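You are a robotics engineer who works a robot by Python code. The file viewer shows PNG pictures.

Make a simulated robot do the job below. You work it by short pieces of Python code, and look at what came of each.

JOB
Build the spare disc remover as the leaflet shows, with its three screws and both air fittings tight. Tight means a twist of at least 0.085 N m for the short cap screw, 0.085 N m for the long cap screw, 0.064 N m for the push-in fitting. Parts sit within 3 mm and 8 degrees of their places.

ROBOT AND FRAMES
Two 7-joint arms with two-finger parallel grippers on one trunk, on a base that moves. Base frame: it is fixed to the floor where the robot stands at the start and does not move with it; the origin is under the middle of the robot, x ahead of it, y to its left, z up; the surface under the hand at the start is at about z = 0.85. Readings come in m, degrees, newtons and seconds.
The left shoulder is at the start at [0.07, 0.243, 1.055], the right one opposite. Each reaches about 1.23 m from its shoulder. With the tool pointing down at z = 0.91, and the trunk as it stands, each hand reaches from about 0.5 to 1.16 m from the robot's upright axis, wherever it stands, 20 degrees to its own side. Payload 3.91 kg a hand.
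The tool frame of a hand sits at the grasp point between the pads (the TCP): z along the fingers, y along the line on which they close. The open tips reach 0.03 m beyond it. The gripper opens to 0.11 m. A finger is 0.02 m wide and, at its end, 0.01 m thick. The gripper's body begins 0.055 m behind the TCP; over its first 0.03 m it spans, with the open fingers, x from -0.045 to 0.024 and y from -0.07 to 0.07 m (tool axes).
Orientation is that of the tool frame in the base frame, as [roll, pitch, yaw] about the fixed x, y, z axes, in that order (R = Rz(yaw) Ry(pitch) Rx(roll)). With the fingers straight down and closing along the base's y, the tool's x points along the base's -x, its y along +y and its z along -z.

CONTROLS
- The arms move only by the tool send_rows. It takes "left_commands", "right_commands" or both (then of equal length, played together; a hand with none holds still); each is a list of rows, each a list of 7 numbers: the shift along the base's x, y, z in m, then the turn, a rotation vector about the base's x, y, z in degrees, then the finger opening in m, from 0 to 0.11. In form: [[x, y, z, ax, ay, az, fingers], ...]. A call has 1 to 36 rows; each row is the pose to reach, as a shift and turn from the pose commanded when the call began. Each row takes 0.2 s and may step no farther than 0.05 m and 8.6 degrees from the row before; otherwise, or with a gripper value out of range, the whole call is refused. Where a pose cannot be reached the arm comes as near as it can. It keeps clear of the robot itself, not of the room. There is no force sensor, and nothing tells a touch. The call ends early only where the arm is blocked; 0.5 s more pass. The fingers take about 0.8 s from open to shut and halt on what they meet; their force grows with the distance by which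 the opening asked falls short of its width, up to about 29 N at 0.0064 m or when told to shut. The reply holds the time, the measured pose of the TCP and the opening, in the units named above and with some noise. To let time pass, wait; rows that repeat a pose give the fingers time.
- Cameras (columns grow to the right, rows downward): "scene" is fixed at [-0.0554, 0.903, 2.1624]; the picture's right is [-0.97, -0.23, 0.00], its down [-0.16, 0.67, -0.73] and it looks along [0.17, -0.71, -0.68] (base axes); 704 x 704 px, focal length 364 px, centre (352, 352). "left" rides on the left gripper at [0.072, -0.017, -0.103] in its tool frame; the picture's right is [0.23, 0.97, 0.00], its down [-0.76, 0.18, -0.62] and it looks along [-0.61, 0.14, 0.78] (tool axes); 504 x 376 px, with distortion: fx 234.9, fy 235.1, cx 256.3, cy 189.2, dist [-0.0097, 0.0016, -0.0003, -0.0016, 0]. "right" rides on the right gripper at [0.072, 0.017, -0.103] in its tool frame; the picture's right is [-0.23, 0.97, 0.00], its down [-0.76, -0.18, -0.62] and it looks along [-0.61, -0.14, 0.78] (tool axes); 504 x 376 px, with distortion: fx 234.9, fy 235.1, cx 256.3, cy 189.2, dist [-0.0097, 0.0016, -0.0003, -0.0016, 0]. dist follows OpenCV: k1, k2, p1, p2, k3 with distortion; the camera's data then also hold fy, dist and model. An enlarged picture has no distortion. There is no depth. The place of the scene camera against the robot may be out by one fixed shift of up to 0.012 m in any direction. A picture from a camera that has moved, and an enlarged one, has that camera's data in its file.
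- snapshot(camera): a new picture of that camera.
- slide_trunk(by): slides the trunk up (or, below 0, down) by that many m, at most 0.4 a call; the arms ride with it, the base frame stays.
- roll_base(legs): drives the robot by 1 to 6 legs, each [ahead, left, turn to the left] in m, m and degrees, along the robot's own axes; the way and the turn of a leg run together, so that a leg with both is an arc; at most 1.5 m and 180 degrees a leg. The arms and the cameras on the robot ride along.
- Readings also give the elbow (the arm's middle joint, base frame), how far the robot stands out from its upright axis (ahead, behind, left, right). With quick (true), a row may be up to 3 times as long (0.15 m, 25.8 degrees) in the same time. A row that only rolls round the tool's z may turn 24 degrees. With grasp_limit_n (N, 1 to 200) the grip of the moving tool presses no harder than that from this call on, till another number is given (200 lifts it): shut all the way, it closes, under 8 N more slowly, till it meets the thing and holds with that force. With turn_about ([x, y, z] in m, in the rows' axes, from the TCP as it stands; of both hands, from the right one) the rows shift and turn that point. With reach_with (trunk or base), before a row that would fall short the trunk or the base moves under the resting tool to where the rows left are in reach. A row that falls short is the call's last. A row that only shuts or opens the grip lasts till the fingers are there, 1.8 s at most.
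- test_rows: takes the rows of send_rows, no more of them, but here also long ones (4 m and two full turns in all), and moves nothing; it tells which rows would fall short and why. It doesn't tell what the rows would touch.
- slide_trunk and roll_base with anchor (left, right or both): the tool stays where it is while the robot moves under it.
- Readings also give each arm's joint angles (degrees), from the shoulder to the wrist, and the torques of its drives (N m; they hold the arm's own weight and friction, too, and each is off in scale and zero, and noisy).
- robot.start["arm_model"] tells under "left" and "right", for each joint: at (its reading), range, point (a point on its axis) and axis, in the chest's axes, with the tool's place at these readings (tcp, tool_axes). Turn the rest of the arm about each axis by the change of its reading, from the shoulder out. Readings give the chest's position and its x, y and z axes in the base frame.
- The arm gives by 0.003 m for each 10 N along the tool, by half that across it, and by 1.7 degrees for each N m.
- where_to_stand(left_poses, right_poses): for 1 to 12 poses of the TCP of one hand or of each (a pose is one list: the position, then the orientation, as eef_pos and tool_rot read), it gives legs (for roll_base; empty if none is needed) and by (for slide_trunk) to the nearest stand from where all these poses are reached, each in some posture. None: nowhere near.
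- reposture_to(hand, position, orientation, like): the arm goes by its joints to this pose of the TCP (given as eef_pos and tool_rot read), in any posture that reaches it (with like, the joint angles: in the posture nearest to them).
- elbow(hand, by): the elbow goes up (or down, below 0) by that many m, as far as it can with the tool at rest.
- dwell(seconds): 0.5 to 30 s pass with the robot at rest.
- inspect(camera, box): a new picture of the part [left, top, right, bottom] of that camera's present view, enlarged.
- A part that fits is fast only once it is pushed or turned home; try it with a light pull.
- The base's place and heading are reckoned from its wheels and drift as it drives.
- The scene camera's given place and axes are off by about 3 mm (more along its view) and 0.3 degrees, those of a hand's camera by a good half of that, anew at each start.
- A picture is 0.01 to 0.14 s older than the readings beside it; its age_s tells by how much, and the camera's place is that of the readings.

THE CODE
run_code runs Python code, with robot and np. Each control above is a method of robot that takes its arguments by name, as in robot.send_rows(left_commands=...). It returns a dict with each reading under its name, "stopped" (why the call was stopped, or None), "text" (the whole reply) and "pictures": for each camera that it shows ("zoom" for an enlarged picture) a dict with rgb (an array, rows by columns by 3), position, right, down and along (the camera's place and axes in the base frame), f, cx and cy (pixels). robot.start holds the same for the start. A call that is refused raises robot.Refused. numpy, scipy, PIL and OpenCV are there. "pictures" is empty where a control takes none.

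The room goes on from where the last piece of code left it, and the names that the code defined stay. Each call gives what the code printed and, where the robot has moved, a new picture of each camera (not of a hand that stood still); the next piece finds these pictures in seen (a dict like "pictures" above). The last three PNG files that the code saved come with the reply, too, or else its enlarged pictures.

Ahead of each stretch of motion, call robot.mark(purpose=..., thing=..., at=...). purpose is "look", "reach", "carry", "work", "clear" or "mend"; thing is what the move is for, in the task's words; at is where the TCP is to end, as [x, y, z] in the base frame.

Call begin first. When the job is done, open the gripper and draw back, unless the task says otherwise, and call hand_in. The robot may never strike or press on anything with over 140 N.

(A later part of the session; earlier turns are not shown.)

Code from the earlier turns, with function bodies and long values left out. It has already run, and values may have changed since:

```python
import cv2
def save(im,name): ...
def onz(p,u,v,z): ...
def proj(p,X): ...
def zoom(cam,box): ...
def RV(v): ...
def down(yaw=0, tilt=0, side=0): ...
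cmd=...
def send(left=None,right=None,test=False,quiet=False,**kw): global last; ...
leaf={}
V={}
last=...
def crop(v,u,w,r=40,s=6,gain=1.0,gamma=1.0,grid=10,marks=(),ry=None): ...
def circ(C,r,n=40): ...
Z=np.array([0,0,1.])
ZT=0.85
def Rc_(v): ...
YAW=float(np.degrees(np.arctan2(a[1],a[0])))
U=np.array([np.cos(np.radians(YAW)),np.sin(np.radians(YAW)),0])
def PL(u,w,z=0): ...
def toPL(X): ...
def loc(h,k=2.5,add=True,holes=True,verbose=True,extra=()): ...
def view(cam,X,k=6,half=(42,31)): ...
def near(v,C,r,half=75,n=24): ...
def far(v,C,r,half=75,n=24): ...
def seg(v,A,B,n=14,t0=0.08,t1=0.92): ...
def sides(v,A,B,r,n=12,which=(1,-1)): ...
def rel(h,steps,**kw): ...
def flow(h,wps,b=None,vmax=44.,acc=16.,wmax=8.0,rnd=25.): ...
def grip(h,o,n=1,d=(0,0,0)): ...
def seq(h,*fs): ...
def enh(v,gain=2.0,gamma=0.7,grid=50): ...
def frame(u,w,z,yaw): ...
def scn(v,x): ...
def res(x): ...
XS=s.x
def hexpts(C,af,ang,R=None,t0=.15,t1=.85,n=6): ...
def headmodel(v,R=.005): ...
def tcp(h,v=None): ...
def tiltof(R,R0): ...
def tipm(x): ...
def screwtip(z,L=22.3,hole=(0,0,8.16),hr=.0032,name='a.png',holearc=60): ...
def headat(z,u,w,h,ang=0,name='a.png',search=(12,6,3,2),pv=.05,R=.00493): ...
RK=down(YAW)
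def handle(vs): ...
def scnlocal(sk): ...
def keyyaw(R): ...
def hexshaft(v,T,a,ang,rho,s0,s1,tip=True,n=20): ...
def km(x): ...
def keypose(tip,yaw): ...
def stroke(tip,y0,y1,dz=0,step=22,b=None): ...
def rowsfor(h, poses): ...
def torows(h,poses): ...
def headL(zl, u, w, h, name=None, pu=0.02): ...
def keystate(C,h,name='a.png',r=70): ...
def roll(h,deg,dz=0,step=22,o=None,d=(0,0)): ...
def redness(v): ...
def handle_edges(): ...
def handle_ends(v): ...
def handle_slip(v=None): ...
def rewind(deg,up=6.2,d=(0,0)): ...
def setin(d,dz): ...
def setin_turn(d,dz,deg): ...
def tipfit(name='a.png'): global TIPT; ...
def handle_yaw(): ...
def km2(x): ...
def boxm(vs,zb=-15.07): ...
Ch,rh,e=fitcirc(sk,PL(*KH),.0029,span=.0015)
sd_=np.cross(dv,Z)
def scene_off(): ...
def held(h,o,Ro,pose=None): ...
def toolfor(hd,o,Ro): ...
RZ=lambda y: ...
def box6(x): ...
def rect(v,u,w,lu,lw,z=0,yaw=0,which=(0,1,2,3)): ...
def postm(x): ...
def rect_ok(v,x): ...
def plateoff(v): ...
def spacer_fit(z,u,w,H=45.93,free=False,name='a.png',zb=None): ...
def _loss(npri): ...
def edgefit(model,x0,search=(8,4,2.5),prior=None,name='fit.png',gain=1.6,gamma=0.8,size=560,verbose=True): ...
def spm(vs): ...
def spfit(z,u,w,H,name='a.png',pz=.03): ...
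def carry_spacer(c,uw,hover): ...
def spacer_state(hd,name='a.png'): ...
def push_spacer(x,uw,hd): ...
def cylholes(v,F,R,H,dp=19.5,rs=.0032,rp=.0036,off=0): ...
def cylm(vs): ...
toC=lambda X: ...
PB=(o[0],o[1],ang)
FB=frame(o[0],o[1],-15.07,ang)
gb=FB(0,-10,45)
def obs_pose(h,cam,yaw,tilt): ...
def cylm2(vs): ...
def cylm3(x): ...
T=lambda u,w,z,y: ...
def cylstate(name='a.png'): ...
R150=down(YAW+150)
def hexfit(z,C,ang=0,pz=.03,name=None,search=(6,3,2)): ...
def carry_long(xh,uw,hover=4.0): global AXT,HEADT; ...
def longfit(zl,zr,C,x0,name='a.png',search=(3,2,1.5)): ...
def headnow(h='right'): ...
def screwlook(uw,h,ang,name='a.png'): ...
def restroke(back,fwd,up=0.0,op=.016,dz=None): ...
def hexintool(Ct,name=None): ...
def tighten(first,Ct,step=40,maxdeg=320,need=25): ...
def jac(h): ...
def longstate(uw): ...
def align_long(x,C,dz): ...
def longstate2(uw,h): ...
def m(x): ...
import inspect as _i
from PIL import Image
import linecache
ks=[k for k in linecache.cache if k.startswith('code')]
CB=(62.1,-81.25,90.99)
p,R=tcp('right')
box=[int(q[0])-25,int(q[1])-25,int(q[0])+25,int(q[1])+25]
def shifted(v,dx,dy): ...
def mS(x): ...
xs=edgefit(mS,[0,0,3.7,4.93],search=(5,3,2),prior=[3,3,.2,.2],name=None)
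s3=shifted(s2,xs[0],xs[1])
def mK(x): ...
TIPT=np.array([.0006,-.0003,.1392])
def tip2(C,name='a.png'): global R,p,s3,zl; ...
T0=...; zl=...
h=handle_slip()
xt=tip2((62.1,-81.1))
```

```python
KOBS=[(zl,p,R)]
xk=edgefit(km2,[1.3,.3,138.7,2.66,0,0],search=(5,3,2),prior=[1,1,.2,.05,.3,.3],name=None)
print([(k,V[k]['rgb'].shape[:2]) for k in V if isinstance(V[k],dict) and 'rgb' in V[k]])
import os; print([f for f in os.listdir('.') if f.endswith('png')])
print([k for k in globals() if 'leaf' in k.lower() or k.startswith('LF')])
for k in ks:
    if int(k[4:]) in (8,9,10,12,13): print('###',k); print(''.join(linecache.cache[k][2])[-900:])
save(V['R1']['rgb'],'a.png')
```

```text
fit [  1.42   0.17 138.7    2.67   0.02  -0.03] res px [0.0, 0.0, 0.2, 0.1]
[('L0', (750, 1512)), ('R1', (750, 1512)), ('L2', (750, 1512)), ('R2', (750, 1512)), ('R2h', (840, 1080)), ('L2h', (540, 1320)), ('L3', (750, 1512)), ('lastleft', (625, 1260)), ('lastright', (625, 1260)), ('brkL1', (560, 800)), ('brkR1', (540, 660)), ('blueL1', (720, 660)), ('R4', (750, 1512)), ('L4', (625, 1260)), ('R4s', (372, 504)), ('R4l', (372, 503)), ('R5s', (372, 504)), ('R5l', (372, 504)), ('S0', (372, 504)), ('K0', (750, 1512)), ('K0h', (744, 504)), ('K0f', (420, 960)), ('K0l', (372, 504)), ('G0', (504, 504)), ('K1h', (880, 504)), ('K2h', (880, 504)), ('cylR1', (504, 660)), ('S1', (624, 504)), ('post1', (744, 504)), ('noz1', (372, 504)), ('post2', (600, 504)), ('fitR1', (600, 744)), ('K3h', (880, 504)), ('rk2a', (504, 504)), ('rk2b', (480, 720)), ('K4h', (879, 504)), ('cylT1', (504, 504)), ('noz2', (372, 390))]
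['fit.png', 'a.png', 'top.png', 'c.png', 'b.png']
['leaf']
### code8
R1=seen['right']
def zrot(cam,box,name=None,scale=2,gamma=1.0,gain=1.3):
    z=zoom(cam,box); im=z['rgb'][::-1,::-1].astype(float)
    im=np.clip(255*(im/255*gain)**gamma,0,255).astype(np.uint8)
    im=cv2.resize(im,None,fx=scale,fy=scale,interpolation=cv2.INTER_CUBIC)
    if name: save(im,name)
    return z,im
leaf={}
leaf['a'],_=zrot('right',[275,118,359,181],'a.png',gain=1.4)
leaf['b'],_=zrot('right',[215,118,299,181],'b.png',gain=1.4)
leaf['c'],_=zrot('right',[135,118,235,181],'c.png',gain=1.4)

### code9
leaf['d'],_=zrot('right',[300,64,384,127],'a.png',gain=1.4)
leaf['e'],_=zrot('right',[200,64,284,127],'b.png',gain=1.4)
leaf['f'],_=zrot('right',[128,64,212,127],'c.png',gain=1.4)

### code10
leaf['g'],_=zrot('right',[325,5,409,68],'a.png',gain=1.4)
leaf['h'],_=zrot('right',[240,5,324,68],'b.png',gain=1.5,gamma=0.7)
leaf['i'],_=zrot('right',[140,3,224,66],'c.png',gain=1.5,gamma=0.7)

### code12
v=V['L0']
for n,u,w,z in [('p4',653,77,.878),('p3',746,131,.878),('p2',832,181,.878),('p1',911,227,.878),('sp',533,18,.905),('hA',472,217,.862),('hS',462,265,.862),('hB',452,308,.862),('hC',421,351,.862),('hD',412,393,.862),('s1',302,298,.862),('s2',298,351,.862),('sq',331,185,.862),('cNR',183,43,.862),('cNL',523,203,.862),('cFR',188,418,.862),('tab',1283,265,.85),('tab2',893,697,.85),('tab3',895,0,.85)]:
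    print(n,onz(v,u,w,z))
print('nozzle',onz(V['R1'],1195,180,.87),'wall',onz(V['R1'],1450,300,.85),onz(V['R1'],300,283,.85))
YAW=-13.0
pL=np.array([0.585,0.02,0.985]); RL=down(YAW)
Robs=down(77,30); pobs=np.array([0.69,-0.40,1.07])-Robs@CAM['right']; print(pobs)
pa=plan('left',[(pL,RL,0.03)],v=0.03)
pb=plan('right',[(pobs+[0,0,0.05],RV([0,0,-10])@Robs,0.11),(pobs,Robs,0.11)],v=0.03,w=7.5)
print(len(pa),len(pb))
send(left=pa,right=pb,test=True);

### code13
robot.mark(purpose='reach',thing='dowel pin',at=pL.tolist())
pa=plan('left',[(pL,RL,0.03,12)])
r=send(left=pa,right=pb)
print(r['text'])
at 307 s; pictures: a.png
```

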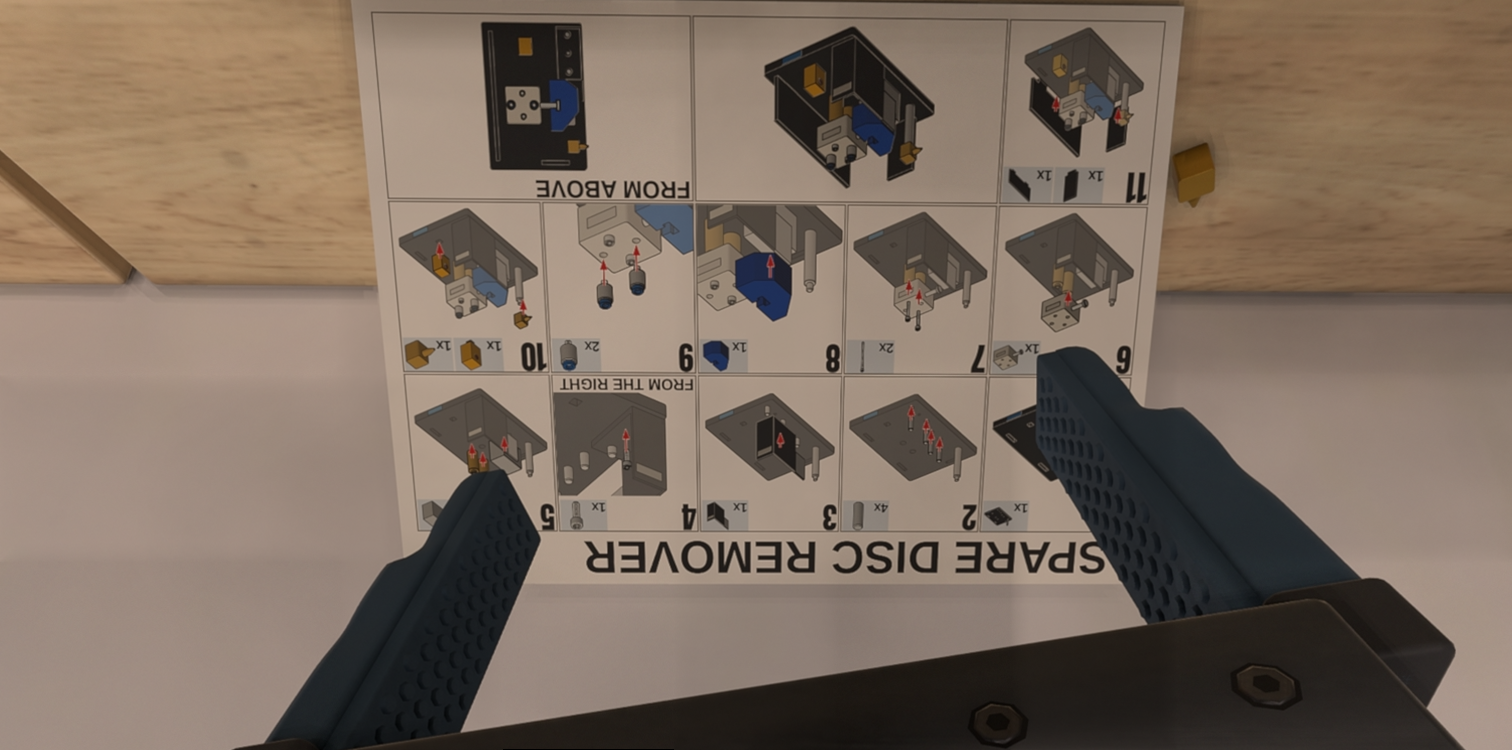

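```python
def lf(k,g=1.5,gm=.8,s=1.5):
    im=leaf[k]['rgb'][::-1,::-1].astype(float); im=np.clip(255*(im/255*g)**gm,0,255).astype(np.uint8)
    return cv2.resize(im,None,fx=s,fy=s,interpolation=cv2.INTER_CUBIC)
save(np.hstack([lf('e'),lf('f')]),'a.png'); save(np.hstack([lf('h',gm=.65),lf('i',gm=.65)]),'b.png'); save(lf('g'),'c.png')
```

```text
at 307 s; pictures: a.png, b.png, c.png
```

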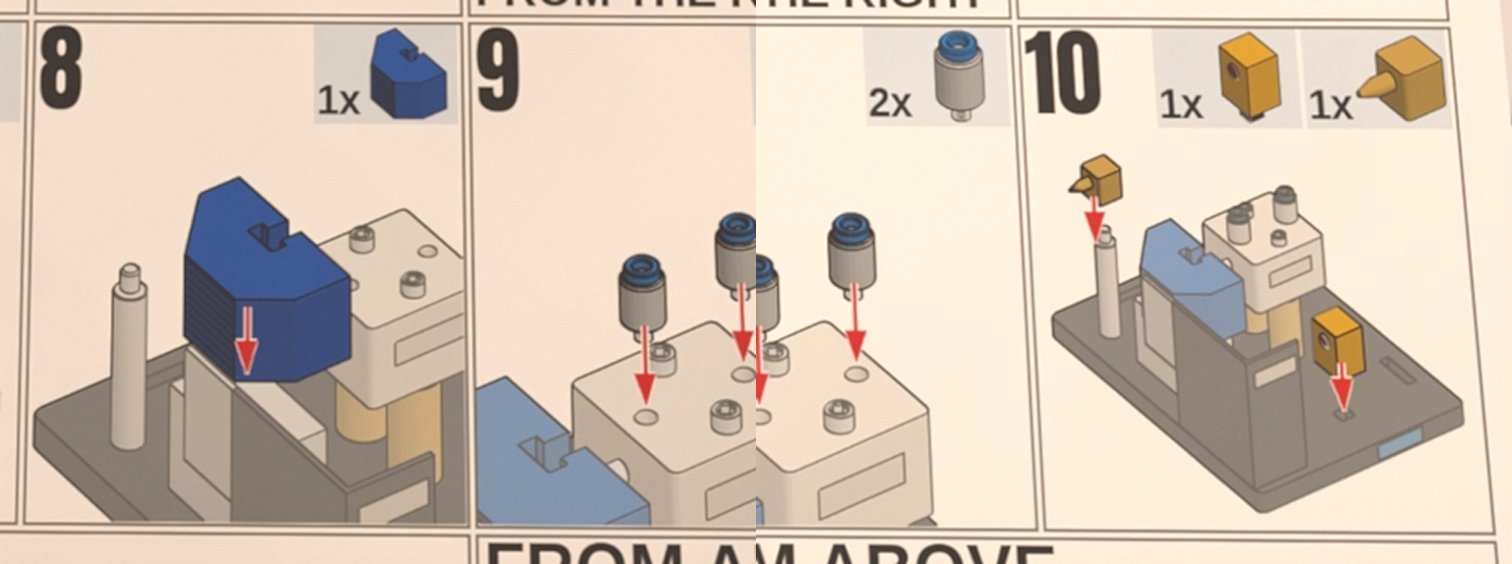

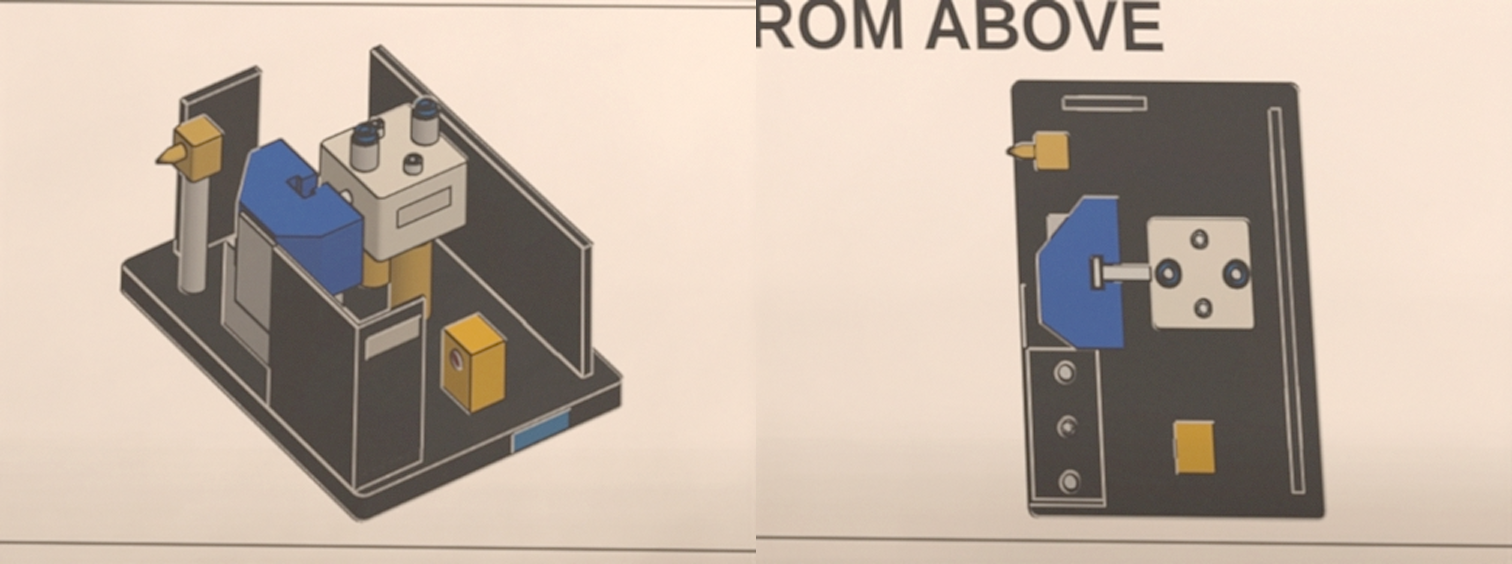

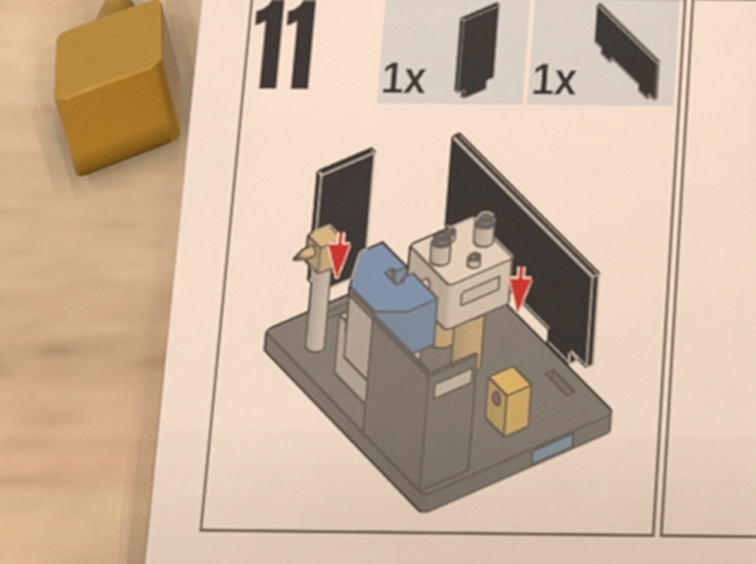

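```python
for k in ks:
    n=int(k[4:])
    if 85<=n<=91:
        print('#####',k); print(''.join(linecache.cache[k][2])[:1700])
print(toPL(Ch),sd_)
Image.fromarray(seen['scene']['rgb']).resize((64,64)).save('a.png')
```

```text
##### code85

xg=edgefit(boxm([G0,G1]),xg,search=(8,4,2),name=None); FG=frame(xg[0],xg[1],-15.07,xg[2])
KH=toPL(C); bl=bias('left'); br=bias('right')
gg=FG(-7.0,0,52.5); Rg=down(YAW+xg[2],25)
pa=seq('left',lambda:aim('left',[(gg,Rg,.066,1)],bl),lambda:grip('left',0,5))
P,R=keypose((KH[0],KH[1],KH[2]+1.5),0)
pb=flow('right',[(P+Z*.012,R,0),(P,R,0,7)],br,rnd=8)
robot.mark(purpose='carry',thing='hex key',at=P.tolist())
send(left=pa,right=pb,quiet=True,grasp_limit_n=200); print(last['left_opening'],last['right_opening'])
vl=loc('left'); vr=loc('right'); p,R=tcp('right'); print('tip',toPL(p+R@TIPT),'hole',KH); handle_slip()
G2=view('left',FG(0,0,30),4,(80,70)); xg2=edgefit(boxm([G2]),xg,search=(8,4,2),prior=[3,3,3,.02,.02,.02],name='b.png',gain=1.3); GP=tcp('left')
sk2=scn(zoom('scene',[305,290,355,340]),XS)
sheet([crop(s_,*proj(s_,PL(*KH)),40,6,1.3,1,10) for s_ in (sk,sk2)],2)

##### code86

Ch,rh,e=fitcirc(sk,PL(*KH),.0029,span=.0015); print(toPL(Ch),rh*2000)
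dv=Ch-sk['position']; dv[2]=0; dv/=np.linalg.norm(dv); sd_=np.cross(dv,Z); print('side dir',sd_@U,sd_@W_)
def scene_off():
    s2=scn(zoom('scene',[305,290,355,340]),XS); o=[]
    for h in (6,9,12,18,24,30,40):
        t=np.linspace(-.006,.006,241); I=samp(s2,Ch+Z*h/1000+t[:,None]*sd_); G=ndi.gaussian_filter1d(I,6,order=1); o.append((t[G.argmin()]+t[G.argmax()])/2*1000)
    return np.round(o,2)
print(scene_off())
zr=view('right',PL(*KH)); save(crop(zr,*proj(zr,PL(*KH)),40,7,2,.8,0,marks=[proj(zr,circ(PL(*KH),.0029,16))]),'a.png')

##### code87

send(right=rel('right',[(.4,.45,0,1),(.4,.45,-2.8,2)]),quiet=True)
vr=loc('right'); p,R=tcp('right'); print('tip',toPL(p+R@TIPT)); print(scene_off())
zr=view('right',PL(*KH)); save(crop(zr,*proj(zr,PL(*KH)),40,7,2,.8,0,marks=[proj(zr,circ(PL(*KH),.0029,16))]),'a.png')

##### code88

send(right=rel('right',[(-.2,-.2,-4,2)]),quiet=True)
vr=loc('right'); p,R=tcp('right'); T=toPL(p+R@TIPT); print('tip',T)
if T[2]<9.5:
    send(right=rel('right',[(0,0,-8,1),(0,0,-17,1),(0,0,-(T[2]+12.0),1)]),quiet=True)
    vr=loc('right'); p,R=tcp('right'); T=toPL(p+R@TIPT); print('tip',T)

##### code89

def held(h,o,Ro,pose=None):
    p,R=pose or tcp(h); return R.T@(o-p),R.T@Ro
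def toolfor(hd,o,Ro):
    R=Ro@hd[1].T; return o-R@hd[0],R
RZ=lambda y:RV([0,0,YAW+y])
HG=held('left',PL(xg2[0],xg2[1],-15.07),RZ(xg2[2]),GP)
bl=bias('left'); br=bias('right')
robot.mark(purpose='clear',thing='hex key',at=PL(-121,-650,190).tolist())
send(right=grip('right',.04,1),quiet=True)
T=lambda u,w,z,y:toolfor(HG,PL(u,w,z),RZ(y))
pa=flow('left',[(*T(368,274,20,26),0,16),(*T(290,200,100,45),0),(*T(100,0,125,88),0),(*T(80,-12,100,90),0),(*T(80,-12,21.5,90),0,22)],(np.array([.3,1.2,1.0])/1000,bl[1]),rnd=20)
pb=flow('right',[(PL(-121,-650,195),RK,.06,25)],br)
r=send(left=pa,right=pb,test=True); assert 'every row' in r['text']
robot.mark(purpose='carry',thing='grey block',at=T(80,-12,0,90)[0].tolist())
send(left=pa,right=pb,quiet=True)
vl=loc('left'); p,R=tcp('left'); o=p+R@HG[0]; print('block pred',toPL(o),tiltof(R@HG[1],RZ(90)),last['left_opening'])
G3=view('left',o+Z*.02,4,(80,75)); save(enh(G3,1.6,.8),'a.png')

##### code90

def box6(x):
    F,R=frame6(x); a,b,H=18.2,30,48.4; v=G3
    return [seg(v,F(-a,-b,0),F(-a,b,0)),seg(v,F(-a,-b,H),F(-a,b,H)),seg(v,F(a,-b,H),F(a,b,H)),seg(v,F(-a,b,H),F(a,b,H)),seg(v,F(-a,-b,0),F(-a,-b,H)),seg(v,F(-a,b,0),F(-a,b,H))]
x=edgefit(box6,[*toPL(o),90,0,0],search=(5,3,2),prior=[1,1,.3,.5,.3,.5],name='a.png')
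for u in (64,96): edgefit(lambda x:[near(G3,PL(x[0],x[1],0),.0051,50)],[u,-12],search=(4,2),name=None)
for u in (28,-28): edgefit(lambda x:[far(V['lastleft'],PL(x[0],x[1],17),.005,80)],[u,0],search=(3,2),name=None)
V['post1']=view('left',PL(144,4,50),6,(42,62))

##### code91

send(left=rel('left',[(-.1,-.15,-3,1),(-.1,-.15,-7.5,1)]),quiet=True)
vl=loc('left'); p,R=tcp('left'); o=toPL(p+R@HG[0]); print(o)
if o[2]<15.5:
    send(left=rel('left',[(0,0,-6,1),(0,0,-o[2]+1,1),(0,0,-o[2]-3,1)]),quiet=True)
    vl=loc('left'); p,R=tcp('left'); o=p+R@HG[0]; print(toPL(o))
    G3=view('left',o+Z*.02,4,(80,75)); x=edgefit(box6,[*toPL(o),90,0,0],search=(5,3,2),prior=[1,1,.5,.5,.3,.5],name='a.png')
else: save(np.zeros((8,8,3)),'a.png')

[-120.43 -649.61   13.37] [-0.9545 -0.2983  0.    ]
at 307 s; pictures: a.png
```

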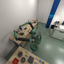

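```python
TIPT=np.array([.0015,.00022,.1387]); KH=np.array([-121.14,-649.49,13.37])
BKK=(np.array([-.1,1.6,2.7])/1000,RV([-.15,-.05,-.12]))
P,R_=keypose((KH[0],KH[1],15.2),0)
pb=flow('right',[(*keypose((45,-190,112),-55),0),(*keypose((-40,-490,90),-10),0),(*keypose((KH[0],KH[1],72),0),0),(P+Z*.012,R_,0,25),(P,R_,0,7)],BKK,rnd=35)
Rb=down(YAW+PB[2]+270); BLb=(np.array([.6,1.0,.8])/1000,RV([0,.1,.1]))
pa=flow('left',[(PL(140,215,160),down(YAW+272,10),.104),(gb+Z*.07,Rb,.1),(gb,Rb,.1,20)],BLb,rnd=35)
print(len(pa),len(pb)); r=send(left=pa,right=pb,test=True); assert 'every row' in r['text']
robot.mark(purpose='carry',thing='hex key',at=P.tolist())
send(left=pa,right=pb,quiet=True,grasp_limit_n=200)
vl=loc('left'); vr=loc('right'); p,R=tcp('right'); print('tip',toPL(p+R@TIPT),'hole',KH,last['right_opening']); handle_slip(); print(scene_off())
zr=view('right',PL(*KH)); save(crop(zr,*proj(zr,PL(*KH)),40,7,2,.8,0,marks=[proj(zr,circ(PL(*KH),.0029,16))]),'a.png')
V['blueL2']=view('left',FB(0,-15,25),4,(100,85)); save(enh(V['blueL2'],1.3,.9),'b.png')
```

```text
11 19
every row is in reach
loc left: n=400 holes=[] rms=0.36 sd=[0.05 0.08 0.04] corr=[ 0.27  1.05 -0.23 -1.47 -0.38 -0.4 ]
   tcp [931.54 133.1  894.72] PL [159.1  258.7   29.65] bias [0.37 1.66 0.52] rot [-0.14  0.11 -0.03] eef-tcp [ 1.16 -1.6  -0.82] open 0.1003
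loc right: n=400 holes=[] rms=0.17 sd=[0.08 0.15 0.1 ] corr=[ 1.13  1.14  1.22 -2.81 -1.65 -0.91]
   tcp [ 448.54 -684.72 1018.9 ] PL [-119.81 -649.22  153.83] bias [-0.15  2.12  2.63] rot [-0.15 -0.   -0.09] eef-tcp [-0.74  0.92 -0.7 ] open 0.0169
tip [-121.41 -649.03   15.13] hole [-121.14 -649.49   13.37] 0.0169
ends [-0.67 -0.5 ] rise [2.93 0.52]
[-0.1  -0.05  0.03 -0.35 -0.4  -0.25 -0.68]
at 312 s; pictures: scene, right, left, a.png, b.png
```

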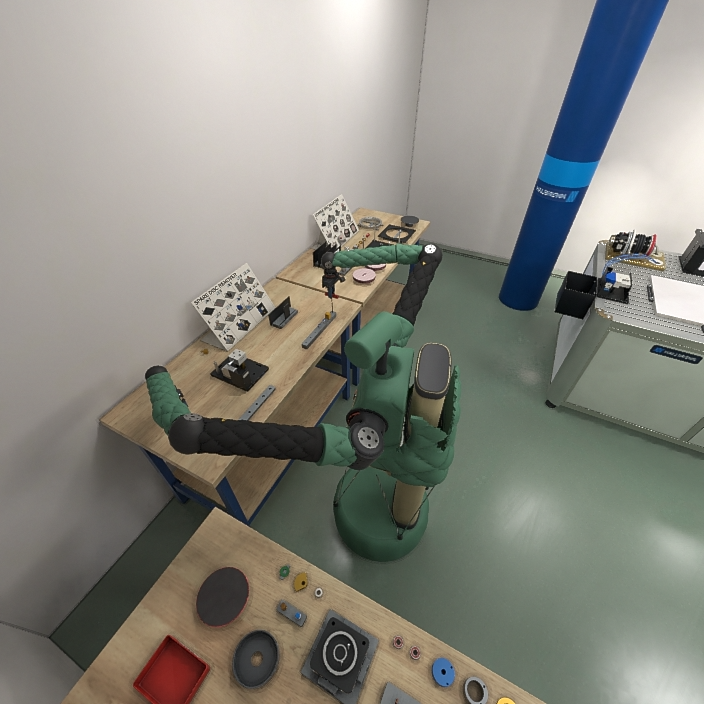

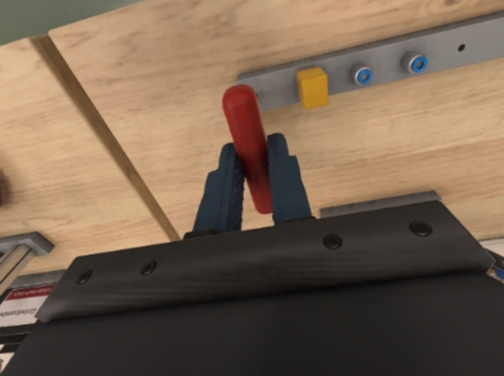

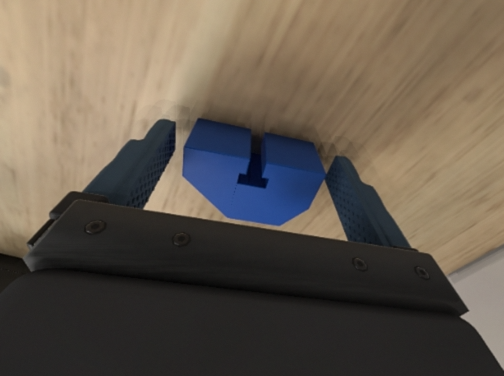

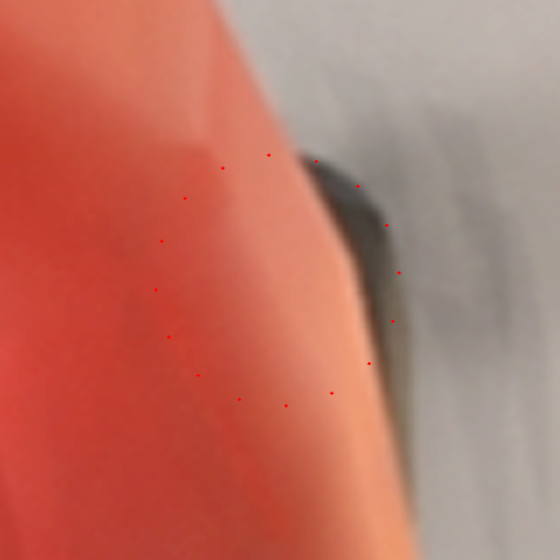

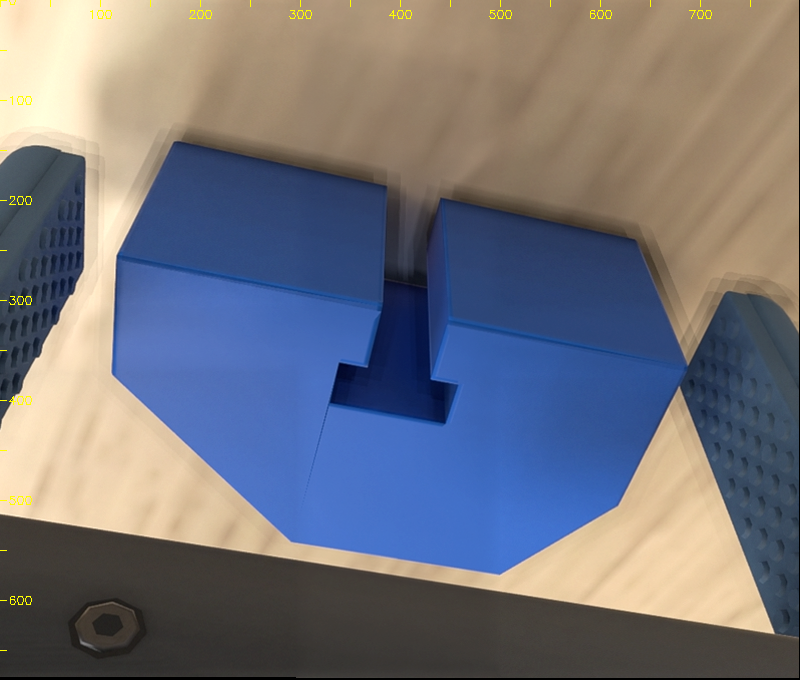

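```python
vb=V['blueL2']; F0=FB; Rb0=RV([0,0,YAW+PB[2]]); o0=FB(0,0,0)
for q in [(117,255),(113,373),(290,541),(500,573),(618,505),(686,368),(450,321),(382,305),(368,366),(340,362),(329,403),(445,423),(459,383),(431,378)]:
    print(q,(Rb0.T@(onz(vb,*q,ZT+.038)-o0)*1000).round(1))
for q in [(176,142),(386,186),(441,199),(637,240)]: print(q,(Rb0.T@(onz(vb,*q,ZT)-o0)*1000).round(1))
def pm(F,vs,d,which='all'):
    L,H,n,pw,d1,d2=d; M=[]
    for v in vs:
        M+=[seg(v,F(-L,0,0),F(-n,0,0)),seg(v,F(n,0,0),F(L,0,0)),seg(v,F(-L,0,0),F(-L,0,H)),seg(v,F(L,0,0),F(L,0,H)),seg(v,F(-L,0,H),F(-L,-19,H)),seg(v,F(L,0,H),F(L,-26,H)),
            seg(v,F(-L,0,H),F(-n,0,H)),seg(v,F(n,0,H),F(L,0,H)),seg(v,F(-n,0,0),F(-n,0,H)),seg(v,F(n,0,0),F(n,0,H)),seg(v,F(-pw,-d2,H),F(pw,-d2,H)),seg(v,F(-pw,-d1,H),F(-pw,-d2,H),8),seg(v,F(pw,-d1,H),F(pw,-d2,H),8),
            seg(v,F(-pw,-d1,H),F(-n,-d1,H),6),seg(v,F(pw,-d1,H),F(n,-d1,H),6),seg(v,F(-n,-1,H),F(-n,-d1,H),8),seg(v,F(n,-1,H),F(n,-d1,H),8)]
    return M
xb=edgefit(lambda x:pm(frame(x[0],x[1],-15.07,x[2]),[vb],x[3:]),[*PB,40,38,4.35,8.7,9.7,17.2],search=(8,4,2),name='a.png',gain=1.5,size=800)
```

```text
(117, 255) [-40.9  -1.2  38. ]
(113, 373) [-40.9 -20.6  38. ]
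(290, 541) [-11.2 -48.8  38. ]
(500, 573) [ 25.  -48.6  38. ]
(618, 505) [ 39.  -29.1  38. ]
(686, 368) [38.9 -1.6 38. ]
(450, 321) [ 4.1 -1.4 38. ]
(382, 305) [-5.6 -1.  38. ]
(368, 366) [ -5.5 -11.3  38. ]
(340, 362) [ -9.5 -11.5  38. ]
(329, 403) [ -9.8 -19.   38. ]
(445, 423) [  7.8 -18.9  38. ]
(459, 383) [  7.9 -11.3  38. ]
(431, 378) [  3.8 -11.3  38. ]
(176, 142) [-40.5  -1.1   0. ]
(386, 186) [-5.7 -1.   0. ]
(441, 199) [ 3.8 -1.2  0. ]
(637, 240) [39.  -1.1  0. ]
fit [156.16 266.68  14.65  39.85  38.47   4.59   8.71 -16.48  17.76] res px [0.1, 0.1, 0.1, 0.4, 0.5, 0.1, 0.5, 0.1, 0.2, 0.4, 0.1, 0.4, 0.4, 0.4, 0.1, 1.3, 0.8]
at 312 s; pictures: a.png
```

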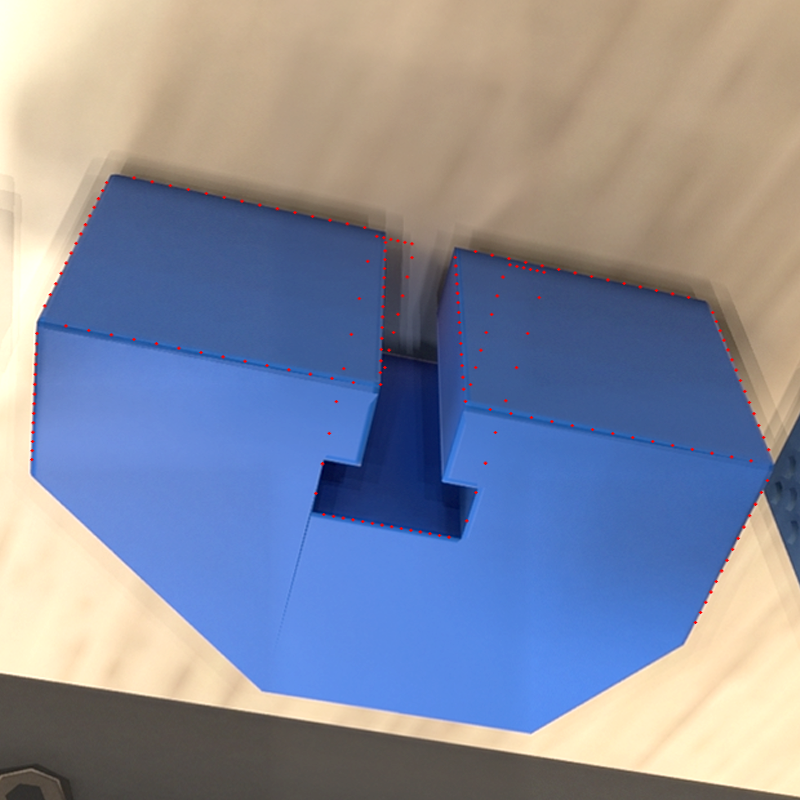

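```python
xb=edgefit(lambda x:pm(frame(x[0],x[1],-15.07,x[2]),[vb],x[3:]),[156.16,266.68,14.65,39.85,38.3,4.6,8.75,10.2,17.7],search=(3,2),prior=[1,1,1,.5,.5,.3,.3,.3,.3],name=None)
PD=xb[3:].copy()
pa=seq('left',lambda:grip('left',.088,1,(-.4,-1.4,0)),lambda:grip('left',0,3))
pb=rel('right',[(.15,-.4,-.8,1),(.15,-.4,-3,1),(.15,-.4,-6.5,2)])
robot.mark(purpose='carry',thing='hex key',at=keypose((KH[0],KH[1],-11.5),0)[0].tolist())
send(left=pa,right=pb,quiet=True); print(last['left_opening'])
vr=loc('right'); p,R=tcp('right'); T=toPL(p+R@TIPT); print('tip',T); h=handle_slip()
if T[2]<9.8 and h[1]<1.2:
    send(right=rel('right',[(0,0,-8,1),(0,0,-17,1),(0,0,-(T[2]+12.0),1)]),quiet=True)
    vr=loc('right'); p,R=tcp('right'); T=toPL(p+R@TIPT); print('tip',T); handle_slip()
vl=loc('left'); GP=tcp('left'); vb=V['blueL3']=view('left',FB(0,-15,25),4,(100,85))
xb2=edgefit(lambda x:[m for i,m in enumerate(pm(frame(x[0],x[1],-15.07,x[2]),[vb],PD)) if i not in (2,3,4,5)],xb[:3],search=(4,2),prior=[1,1,1],name='a.png',gain=1.5,size=600)
HP=held('left',PL(xb2[0],xb2[1],-15.07),RZ(xb2[2]),GP); print(HP[0]*1000)
```

```text
fit [156.18 266.68  14.64  39.85  38.45   4.59   8.73  10.4   17.77] res px [0.0, 0.0, 0.0, 0.5, 0.5, 0.3, 0.3, 0.2, 0.2, 0.2, 0.1, 0.2, 0.2, 0.1, 0.1, 0.2, 0.5]
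0.0796
loc right: n=400 holes=[] rms=0.18 sd=[0.08 0.15 0.1 ] corr=[ 1.12  1.56  0.29 -2.45 -1.07  1.16]
   tcp [ 449.08 -685.18 1013.1 ] PL [-119.17 -649.54  148.04] bias [0.35 2.08 3.34] rot [-0.19  0.07 -0.1 ] eef-tcp [-1.48 -0.22 -0.9 ] open 0.0169
tip [-120.93 -649.47    9.34]
ends [-0.67 -0.5 ] rise [2.93 0.52]
loc right: n=400 holes=[] rms=0.16 sd=[0.08 0.14 0.1 ] corr=[ 1.43  1.52  0.13 -1.86 -0.65  0.8 ]
   tcp [ 448.77 -685.52  991.6 ] PL [-119.39 -649.94  126.53] bias [0.04 1.74 3.17] rot [-0.14  0.08 -0.09] eef-tcp [-1.37  1.62 -0.4 ] open 0.0169
tip [-121.21 -649.78  -12.16]
ends [-0.67 -0.55] rise [2.93 0.57]
loc left: n=400 holes=[] rms=0.42 sd=[0.05 0.07 0.04] corr=[ 0.19  1.36 -0.4  -1.67 -0.53  2.46]
   tcp [930.73 131.54 895.1 ] PL [158.69 257.    30.03] bias [0.29 1.38 0.9 ] rot [-0.13  0.19 -0.02] eef-tcp [-0.23 -0.34 -0.8 ] open 0.0796
fit [156.48 265.99  14.66] res px [0.1, 0.1, 0.2, 0.1, 0.1, 0.3, 0.0, 0.2, 0.1, 0.2, 0.1, 0.1, 0.4]
[ 9.3488  0.2094 45.0835]
at 314 s; pictures: scene, right, left, a.png
```

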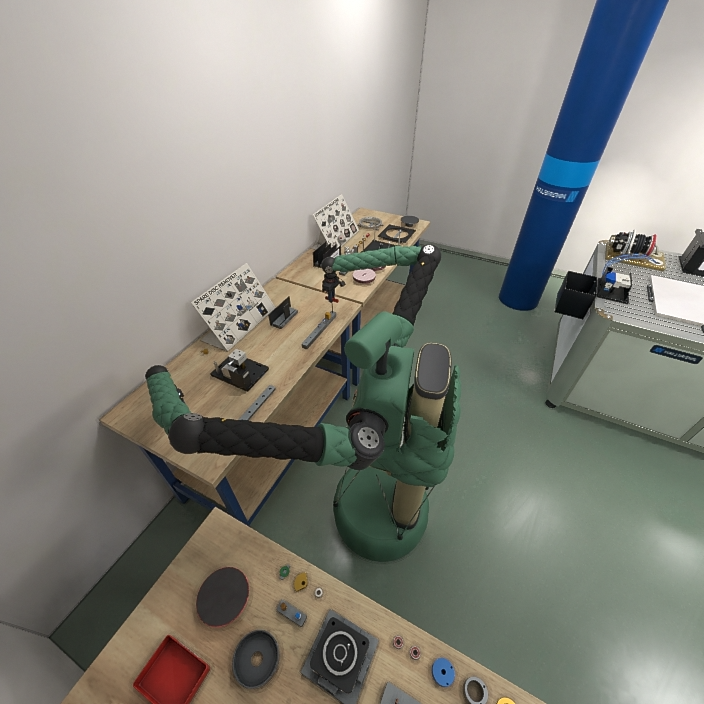

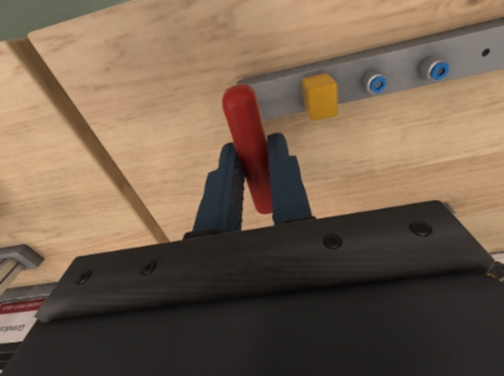

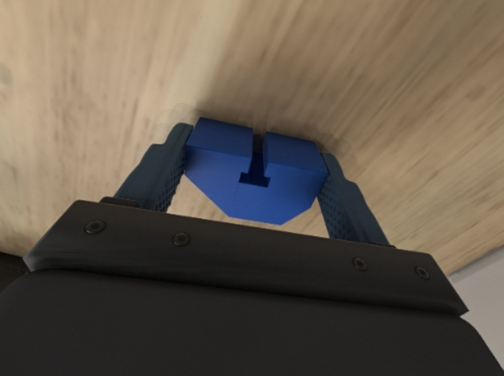

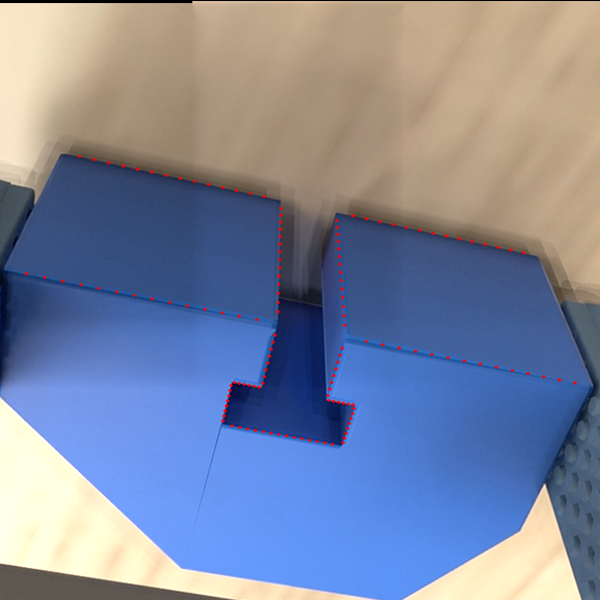

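```python
V['rk2c']=view('right',PL(-121,-528,28),6,(60,40))
vs=[V['rk2c'],V['K0f'],V['fitR1']]
for v in vs: print(toPL(v['position']))
def fitm(vs,u,w,d,zb=13.37):
    rb,hb,rc,hc,ri=d; M=[]
    for v in vs:
        M+=[near(v,PL(u,w,zb+.5),rb/1000,70)]+sides(v,PL(u,w,zb+2),PL(u,w,zb+hb-2),rb/1000,n=8)+[(v,circ(PL(u,w,zb+hc),ri/1000,24)),far(v,PL(u,w,zb+hc-.3),rc/1000,70)]
    return M
FIT=[]
for w0,n in ((-505,'a.png'),(-552,'b.png')):
    x=edgefit(lambda x:fitm(vs,x[0],x[1],x[2:]),[-120.6,w0,8,16,6.6,20,3.2],search=(10,6,3,2),prior=[3,3,1,.1,1,3,1],name=n,gain=1.3,size=420); FIT.append(x)
```

```text
[-191.77 -633.05  228.24]
[-197.03 -630.19  294.79]
[ -64.99 -510.63  213.92]
fit [-120.96 -504.23    7.41   16.      5.94   20.5     2.96] res px [0.5, 0.2, 0.1, 0.1, 0.4, 0.3, 0.5, 0.5, 0.5, 0.5, 0.5, 0.0, 1.2, 0.9, 0.6]
fit [-120.77 -552.2     7.19   16.      5.63   19.46    4.22] res px [0.6, 0.3, 0.1, 0.6, 0.9, 0.6, 1.0, 0.2, 0.9, 0.9, 0.6, 1.1, 0.5, 0.9, 0.9]
at 314 s; pictures: a.png, b.png
```

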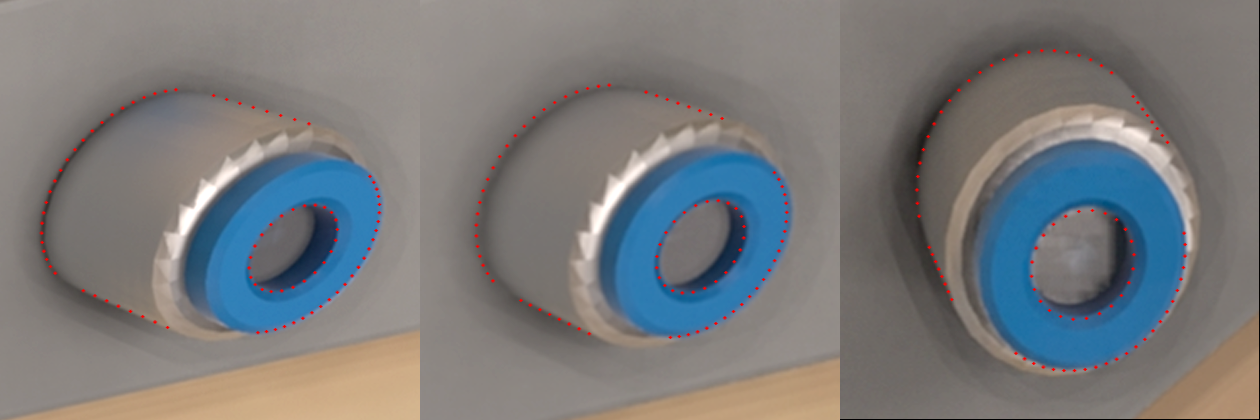

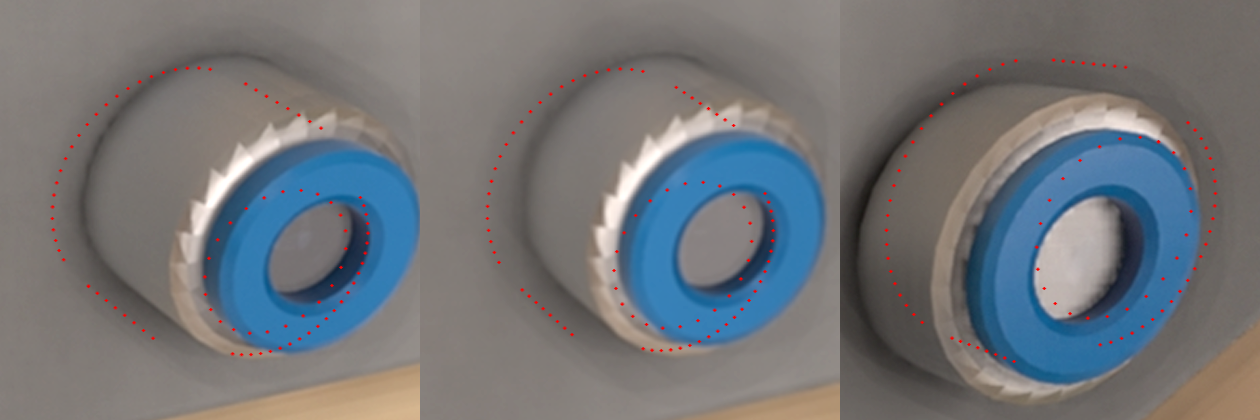

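```python
FD=[7.45,16,5.95,20.5,2.96]
x=edgefit(lambda x:fitm(vs,x[0],x[1],FD),[-121,-550.3],search=(8,5,3,2),name=None); FIT=[FIT[0][:2],x[:2]]
TP=lambda u,w,z,y:toolfor(HP,PL(u,w,z),RZ(y))
BLp=(np.array([.6,1.0,1.3])/1000,RV([-.05,.15,.05]))
pa=flow('left',[(*TP(156.5,266,15,14.66),0,18),(*TP(140,215,85,-25),0),(*TP(105,90,115,-115),0),(*TP(80,-6,104,-180),0)],BLp,rnd=30,wmax=8.3)
gF=PL(*FIT[0],51.2); BRf=(np.array([.2,.9,3.3])/1000,RV([0,0,-.1]))
pb=seq('right',lambda:grip('right',.036,1),lambda:flow('right',[(PL(-120,-650,172),RK,.04,25),(PL(-120,-540,150),down(YAW+90),.034),(gF+Z*.04,R150,.028),(gF,R150,.026,16)],BRf,rnd=25,wmax=8.3))
print(len(pa),len(pb)); r=send(left=pa,right=pb,test=True); assert 'every row' in r['text']
for q in pb[::2]: print(toPL(q[0]).round(0),round(keyyaw(q[1])))
Image.fromarray(seen['scene']['rgb']).resize((64,64)).save('a.png')
```

```text
fit [-121.02 -550.26] res px [0.3, 1.5, 0.9, 1.0, 0.5, 0.2, 2.0, 0.8, 1.1, 1.0, 0.5, 0.5, 0.8, 1.0, 0.5]
26 25
every row is in reach
[-119. -652.  123.] 0
[-120. -650.  156.] 0
[-120. -634.  165.] 14
[-120. -615.  162.] 30
[-120. -595.  158.] 46
[-120. -576.  154.] 62
[-120. -557.  149.] 78
[-120. -541.  140.] 94
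[-120. -529.  127.] 110
[-121. -520.  112.] 126
[-121. -511.   96.] 142
[-121. -505.   74.] 150
[-121. -505.   48.] 150
at 314 s; pictures: scene, a.png
```

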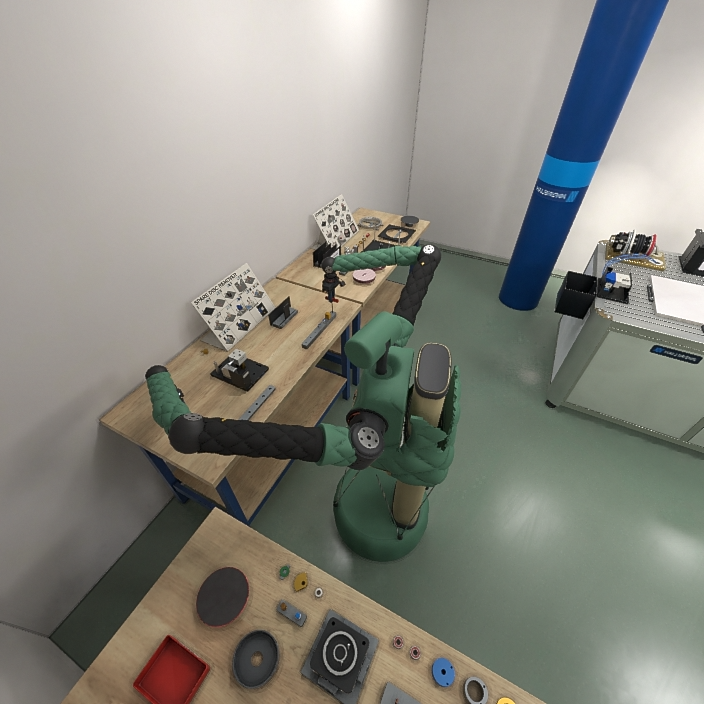

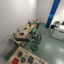

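```python
robot.mark(purpose='carry',thing='blue pusher',at=TP(80,-34,48,-180)[0].tolist())
send(left=pa,right=pb,quiet=True)
vl=loc('left'); plateoff(vl); vr=loc('right'); p,R=tcp('left'); o=p+R@HP[0]; print('pusher pred',toPL(o),tiltof(R@HP[1],RZ(180)),last['left_opening'])
V['rod1']=view('left',PL(80,-28,71),6,(42,42)); save(enh(V['rod1'],1.2,.9),'a.png')
V['f1']=view('right',PL(*FIT[0],25)); x=edgefit(lambda x:fitm([V['f1']],x[0],x[1],x[2:]),[*FIT[0],*FD],search=(6,3,2),prior=[2,2,.2,.1,.2,.2,.2],name='b.png',gain=1.3,size=420)
```

```text
loc left: n=400 holes=[] rms=0.25 sd=[0.06 0.07 0.04] corr=[-0.47 -0.12  0.17  0.94 -0.21  0.92]
   tcp [ 795.05  -97.23 1014.23] PL [ 80.11   2.89 149.16] bias [0.49 0.66 1.36] rot [0.29 0.08 0.36] eef-tcp [-1.35  0.43 -0.53] open 0.0796
plate landmarks off by {'sq': [0.18, 0.08], 'slotE': [-0.0, 0.04]}
loc right: n=400 holes=[] rms=0.25 sd=[0.12 0.08 0.07] corr=[ 1.83 -1.26  0.78  1.62 -1.01  0.63]
   tcp [ 481.43 -542.94  916.03] PL [-120.89 -503.68   50.96] bias [0.4  1.42 3.06] rot [0.28 0.03 0.16] eef-tcp [-1.73  0.94 -0.93] open 0.0258
pusher pred [ 80.01  -6.09 104.  ] [ 0.34 -0.07  0.31] 0.0796
fit [-120.93 -504.18    7.46   16.      5.91   20.05    3.  ] res px [0.1, 0.4, 0.0, 0.3, 0.5]
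at 320 s; pictures: scene, right, left, a.png, b.png
```

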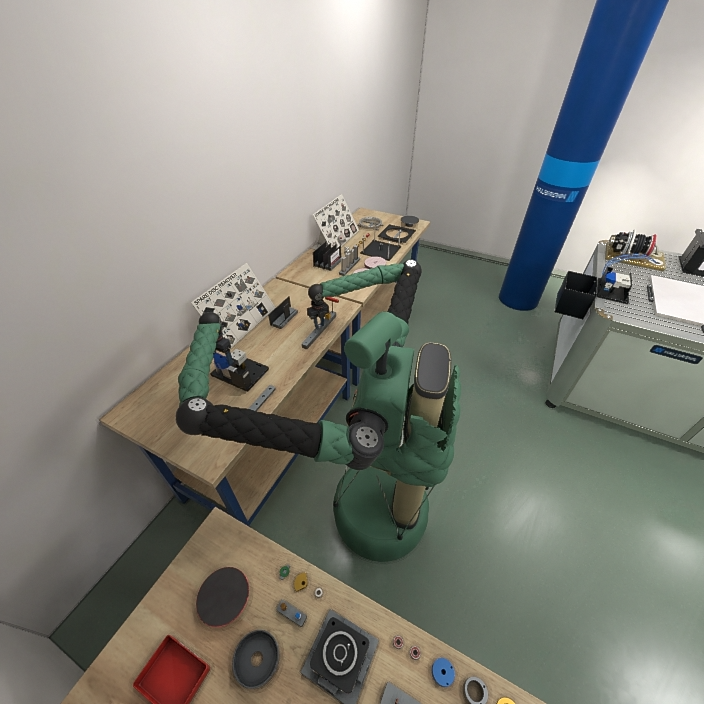

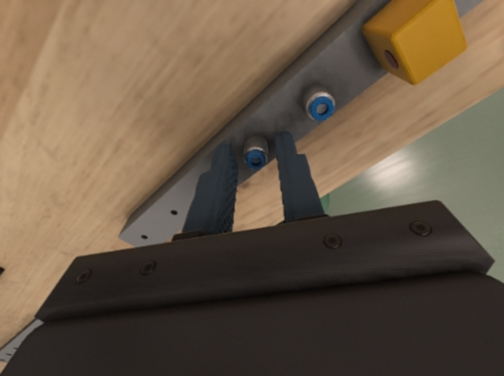

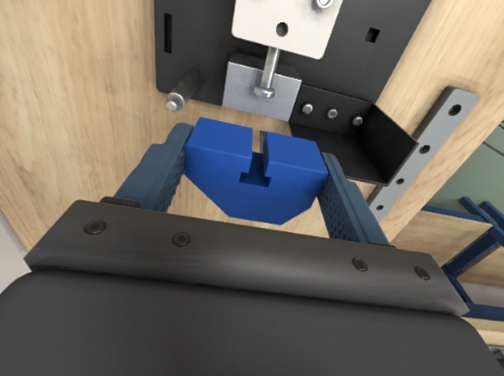

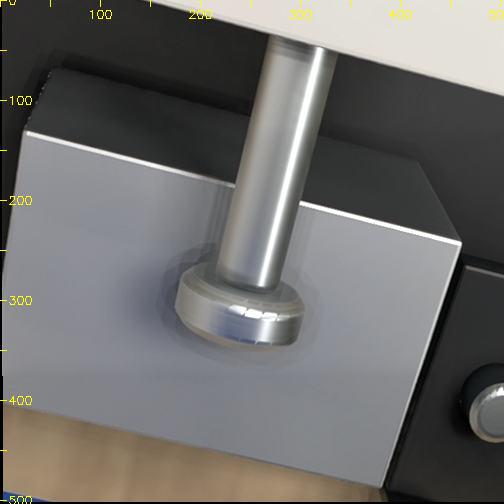

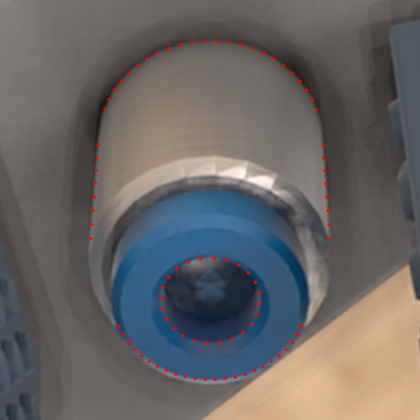

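```python
V['post3']=view('left',PL(143.7,.8,60),6,(42,42)); V['sen1']=view('right',PL(-121,-598,32),4,(63,47)); V['f2a']=view('right',PL(*FIT[1],25))
def ring(C,r,a0,a1,n=20):
    th=np.radians(np.linspace(a0,a1,n)); return np.array(C)+r*(np.cos(th)[:,None]*U+np.sin(th)[:,None]*Z)
v1,v2=V['rod1'],V['cylT1']
def rodm(x):
    u,z,r,R_,w0,w1=x; M=sides(v1,PL(u,-44,z),PL(u,-29,z),r/1000,n=12)+sides(v2,PL(u,-48,z),PL(u,-34,z),r/1000,n=10)
    M+=sides(v1,PL(u,w0+1.2,z),PL(u,w1-1.2,z),R_/1000,n=6)
    M+=[(v1,ring(PL(u,w1-.8,z),R_/1000,35,145)),(v1,ring(PL(u,w0+.8,z),R_/1000,195,225,8)),(v1,ring(PL(u,w0+.8,z),R_/1000,-45,-15,8))]
    return M
xr=edgefit(rodm,[80,66,4,8,-22,-16],search=(16,10,6,3,2),prior=[2,5,.3,.5,5,5],name='a.png',gain=1.2,size=560)
save(np.hstack([enh(V['post3'],1.2,.9)[:376],enh(V['sen1'],1.2,.9)]),'b.png')
```

```text
fit [ 79.74  70.12   3.97   7.89 -24.31 -18.77] res px [0.2, 0.0, 0.3, 0.5, 0.1, 0.2, 0.2, 1.1, 1.3]
at 320 s; pictures: a.png, b.png
```

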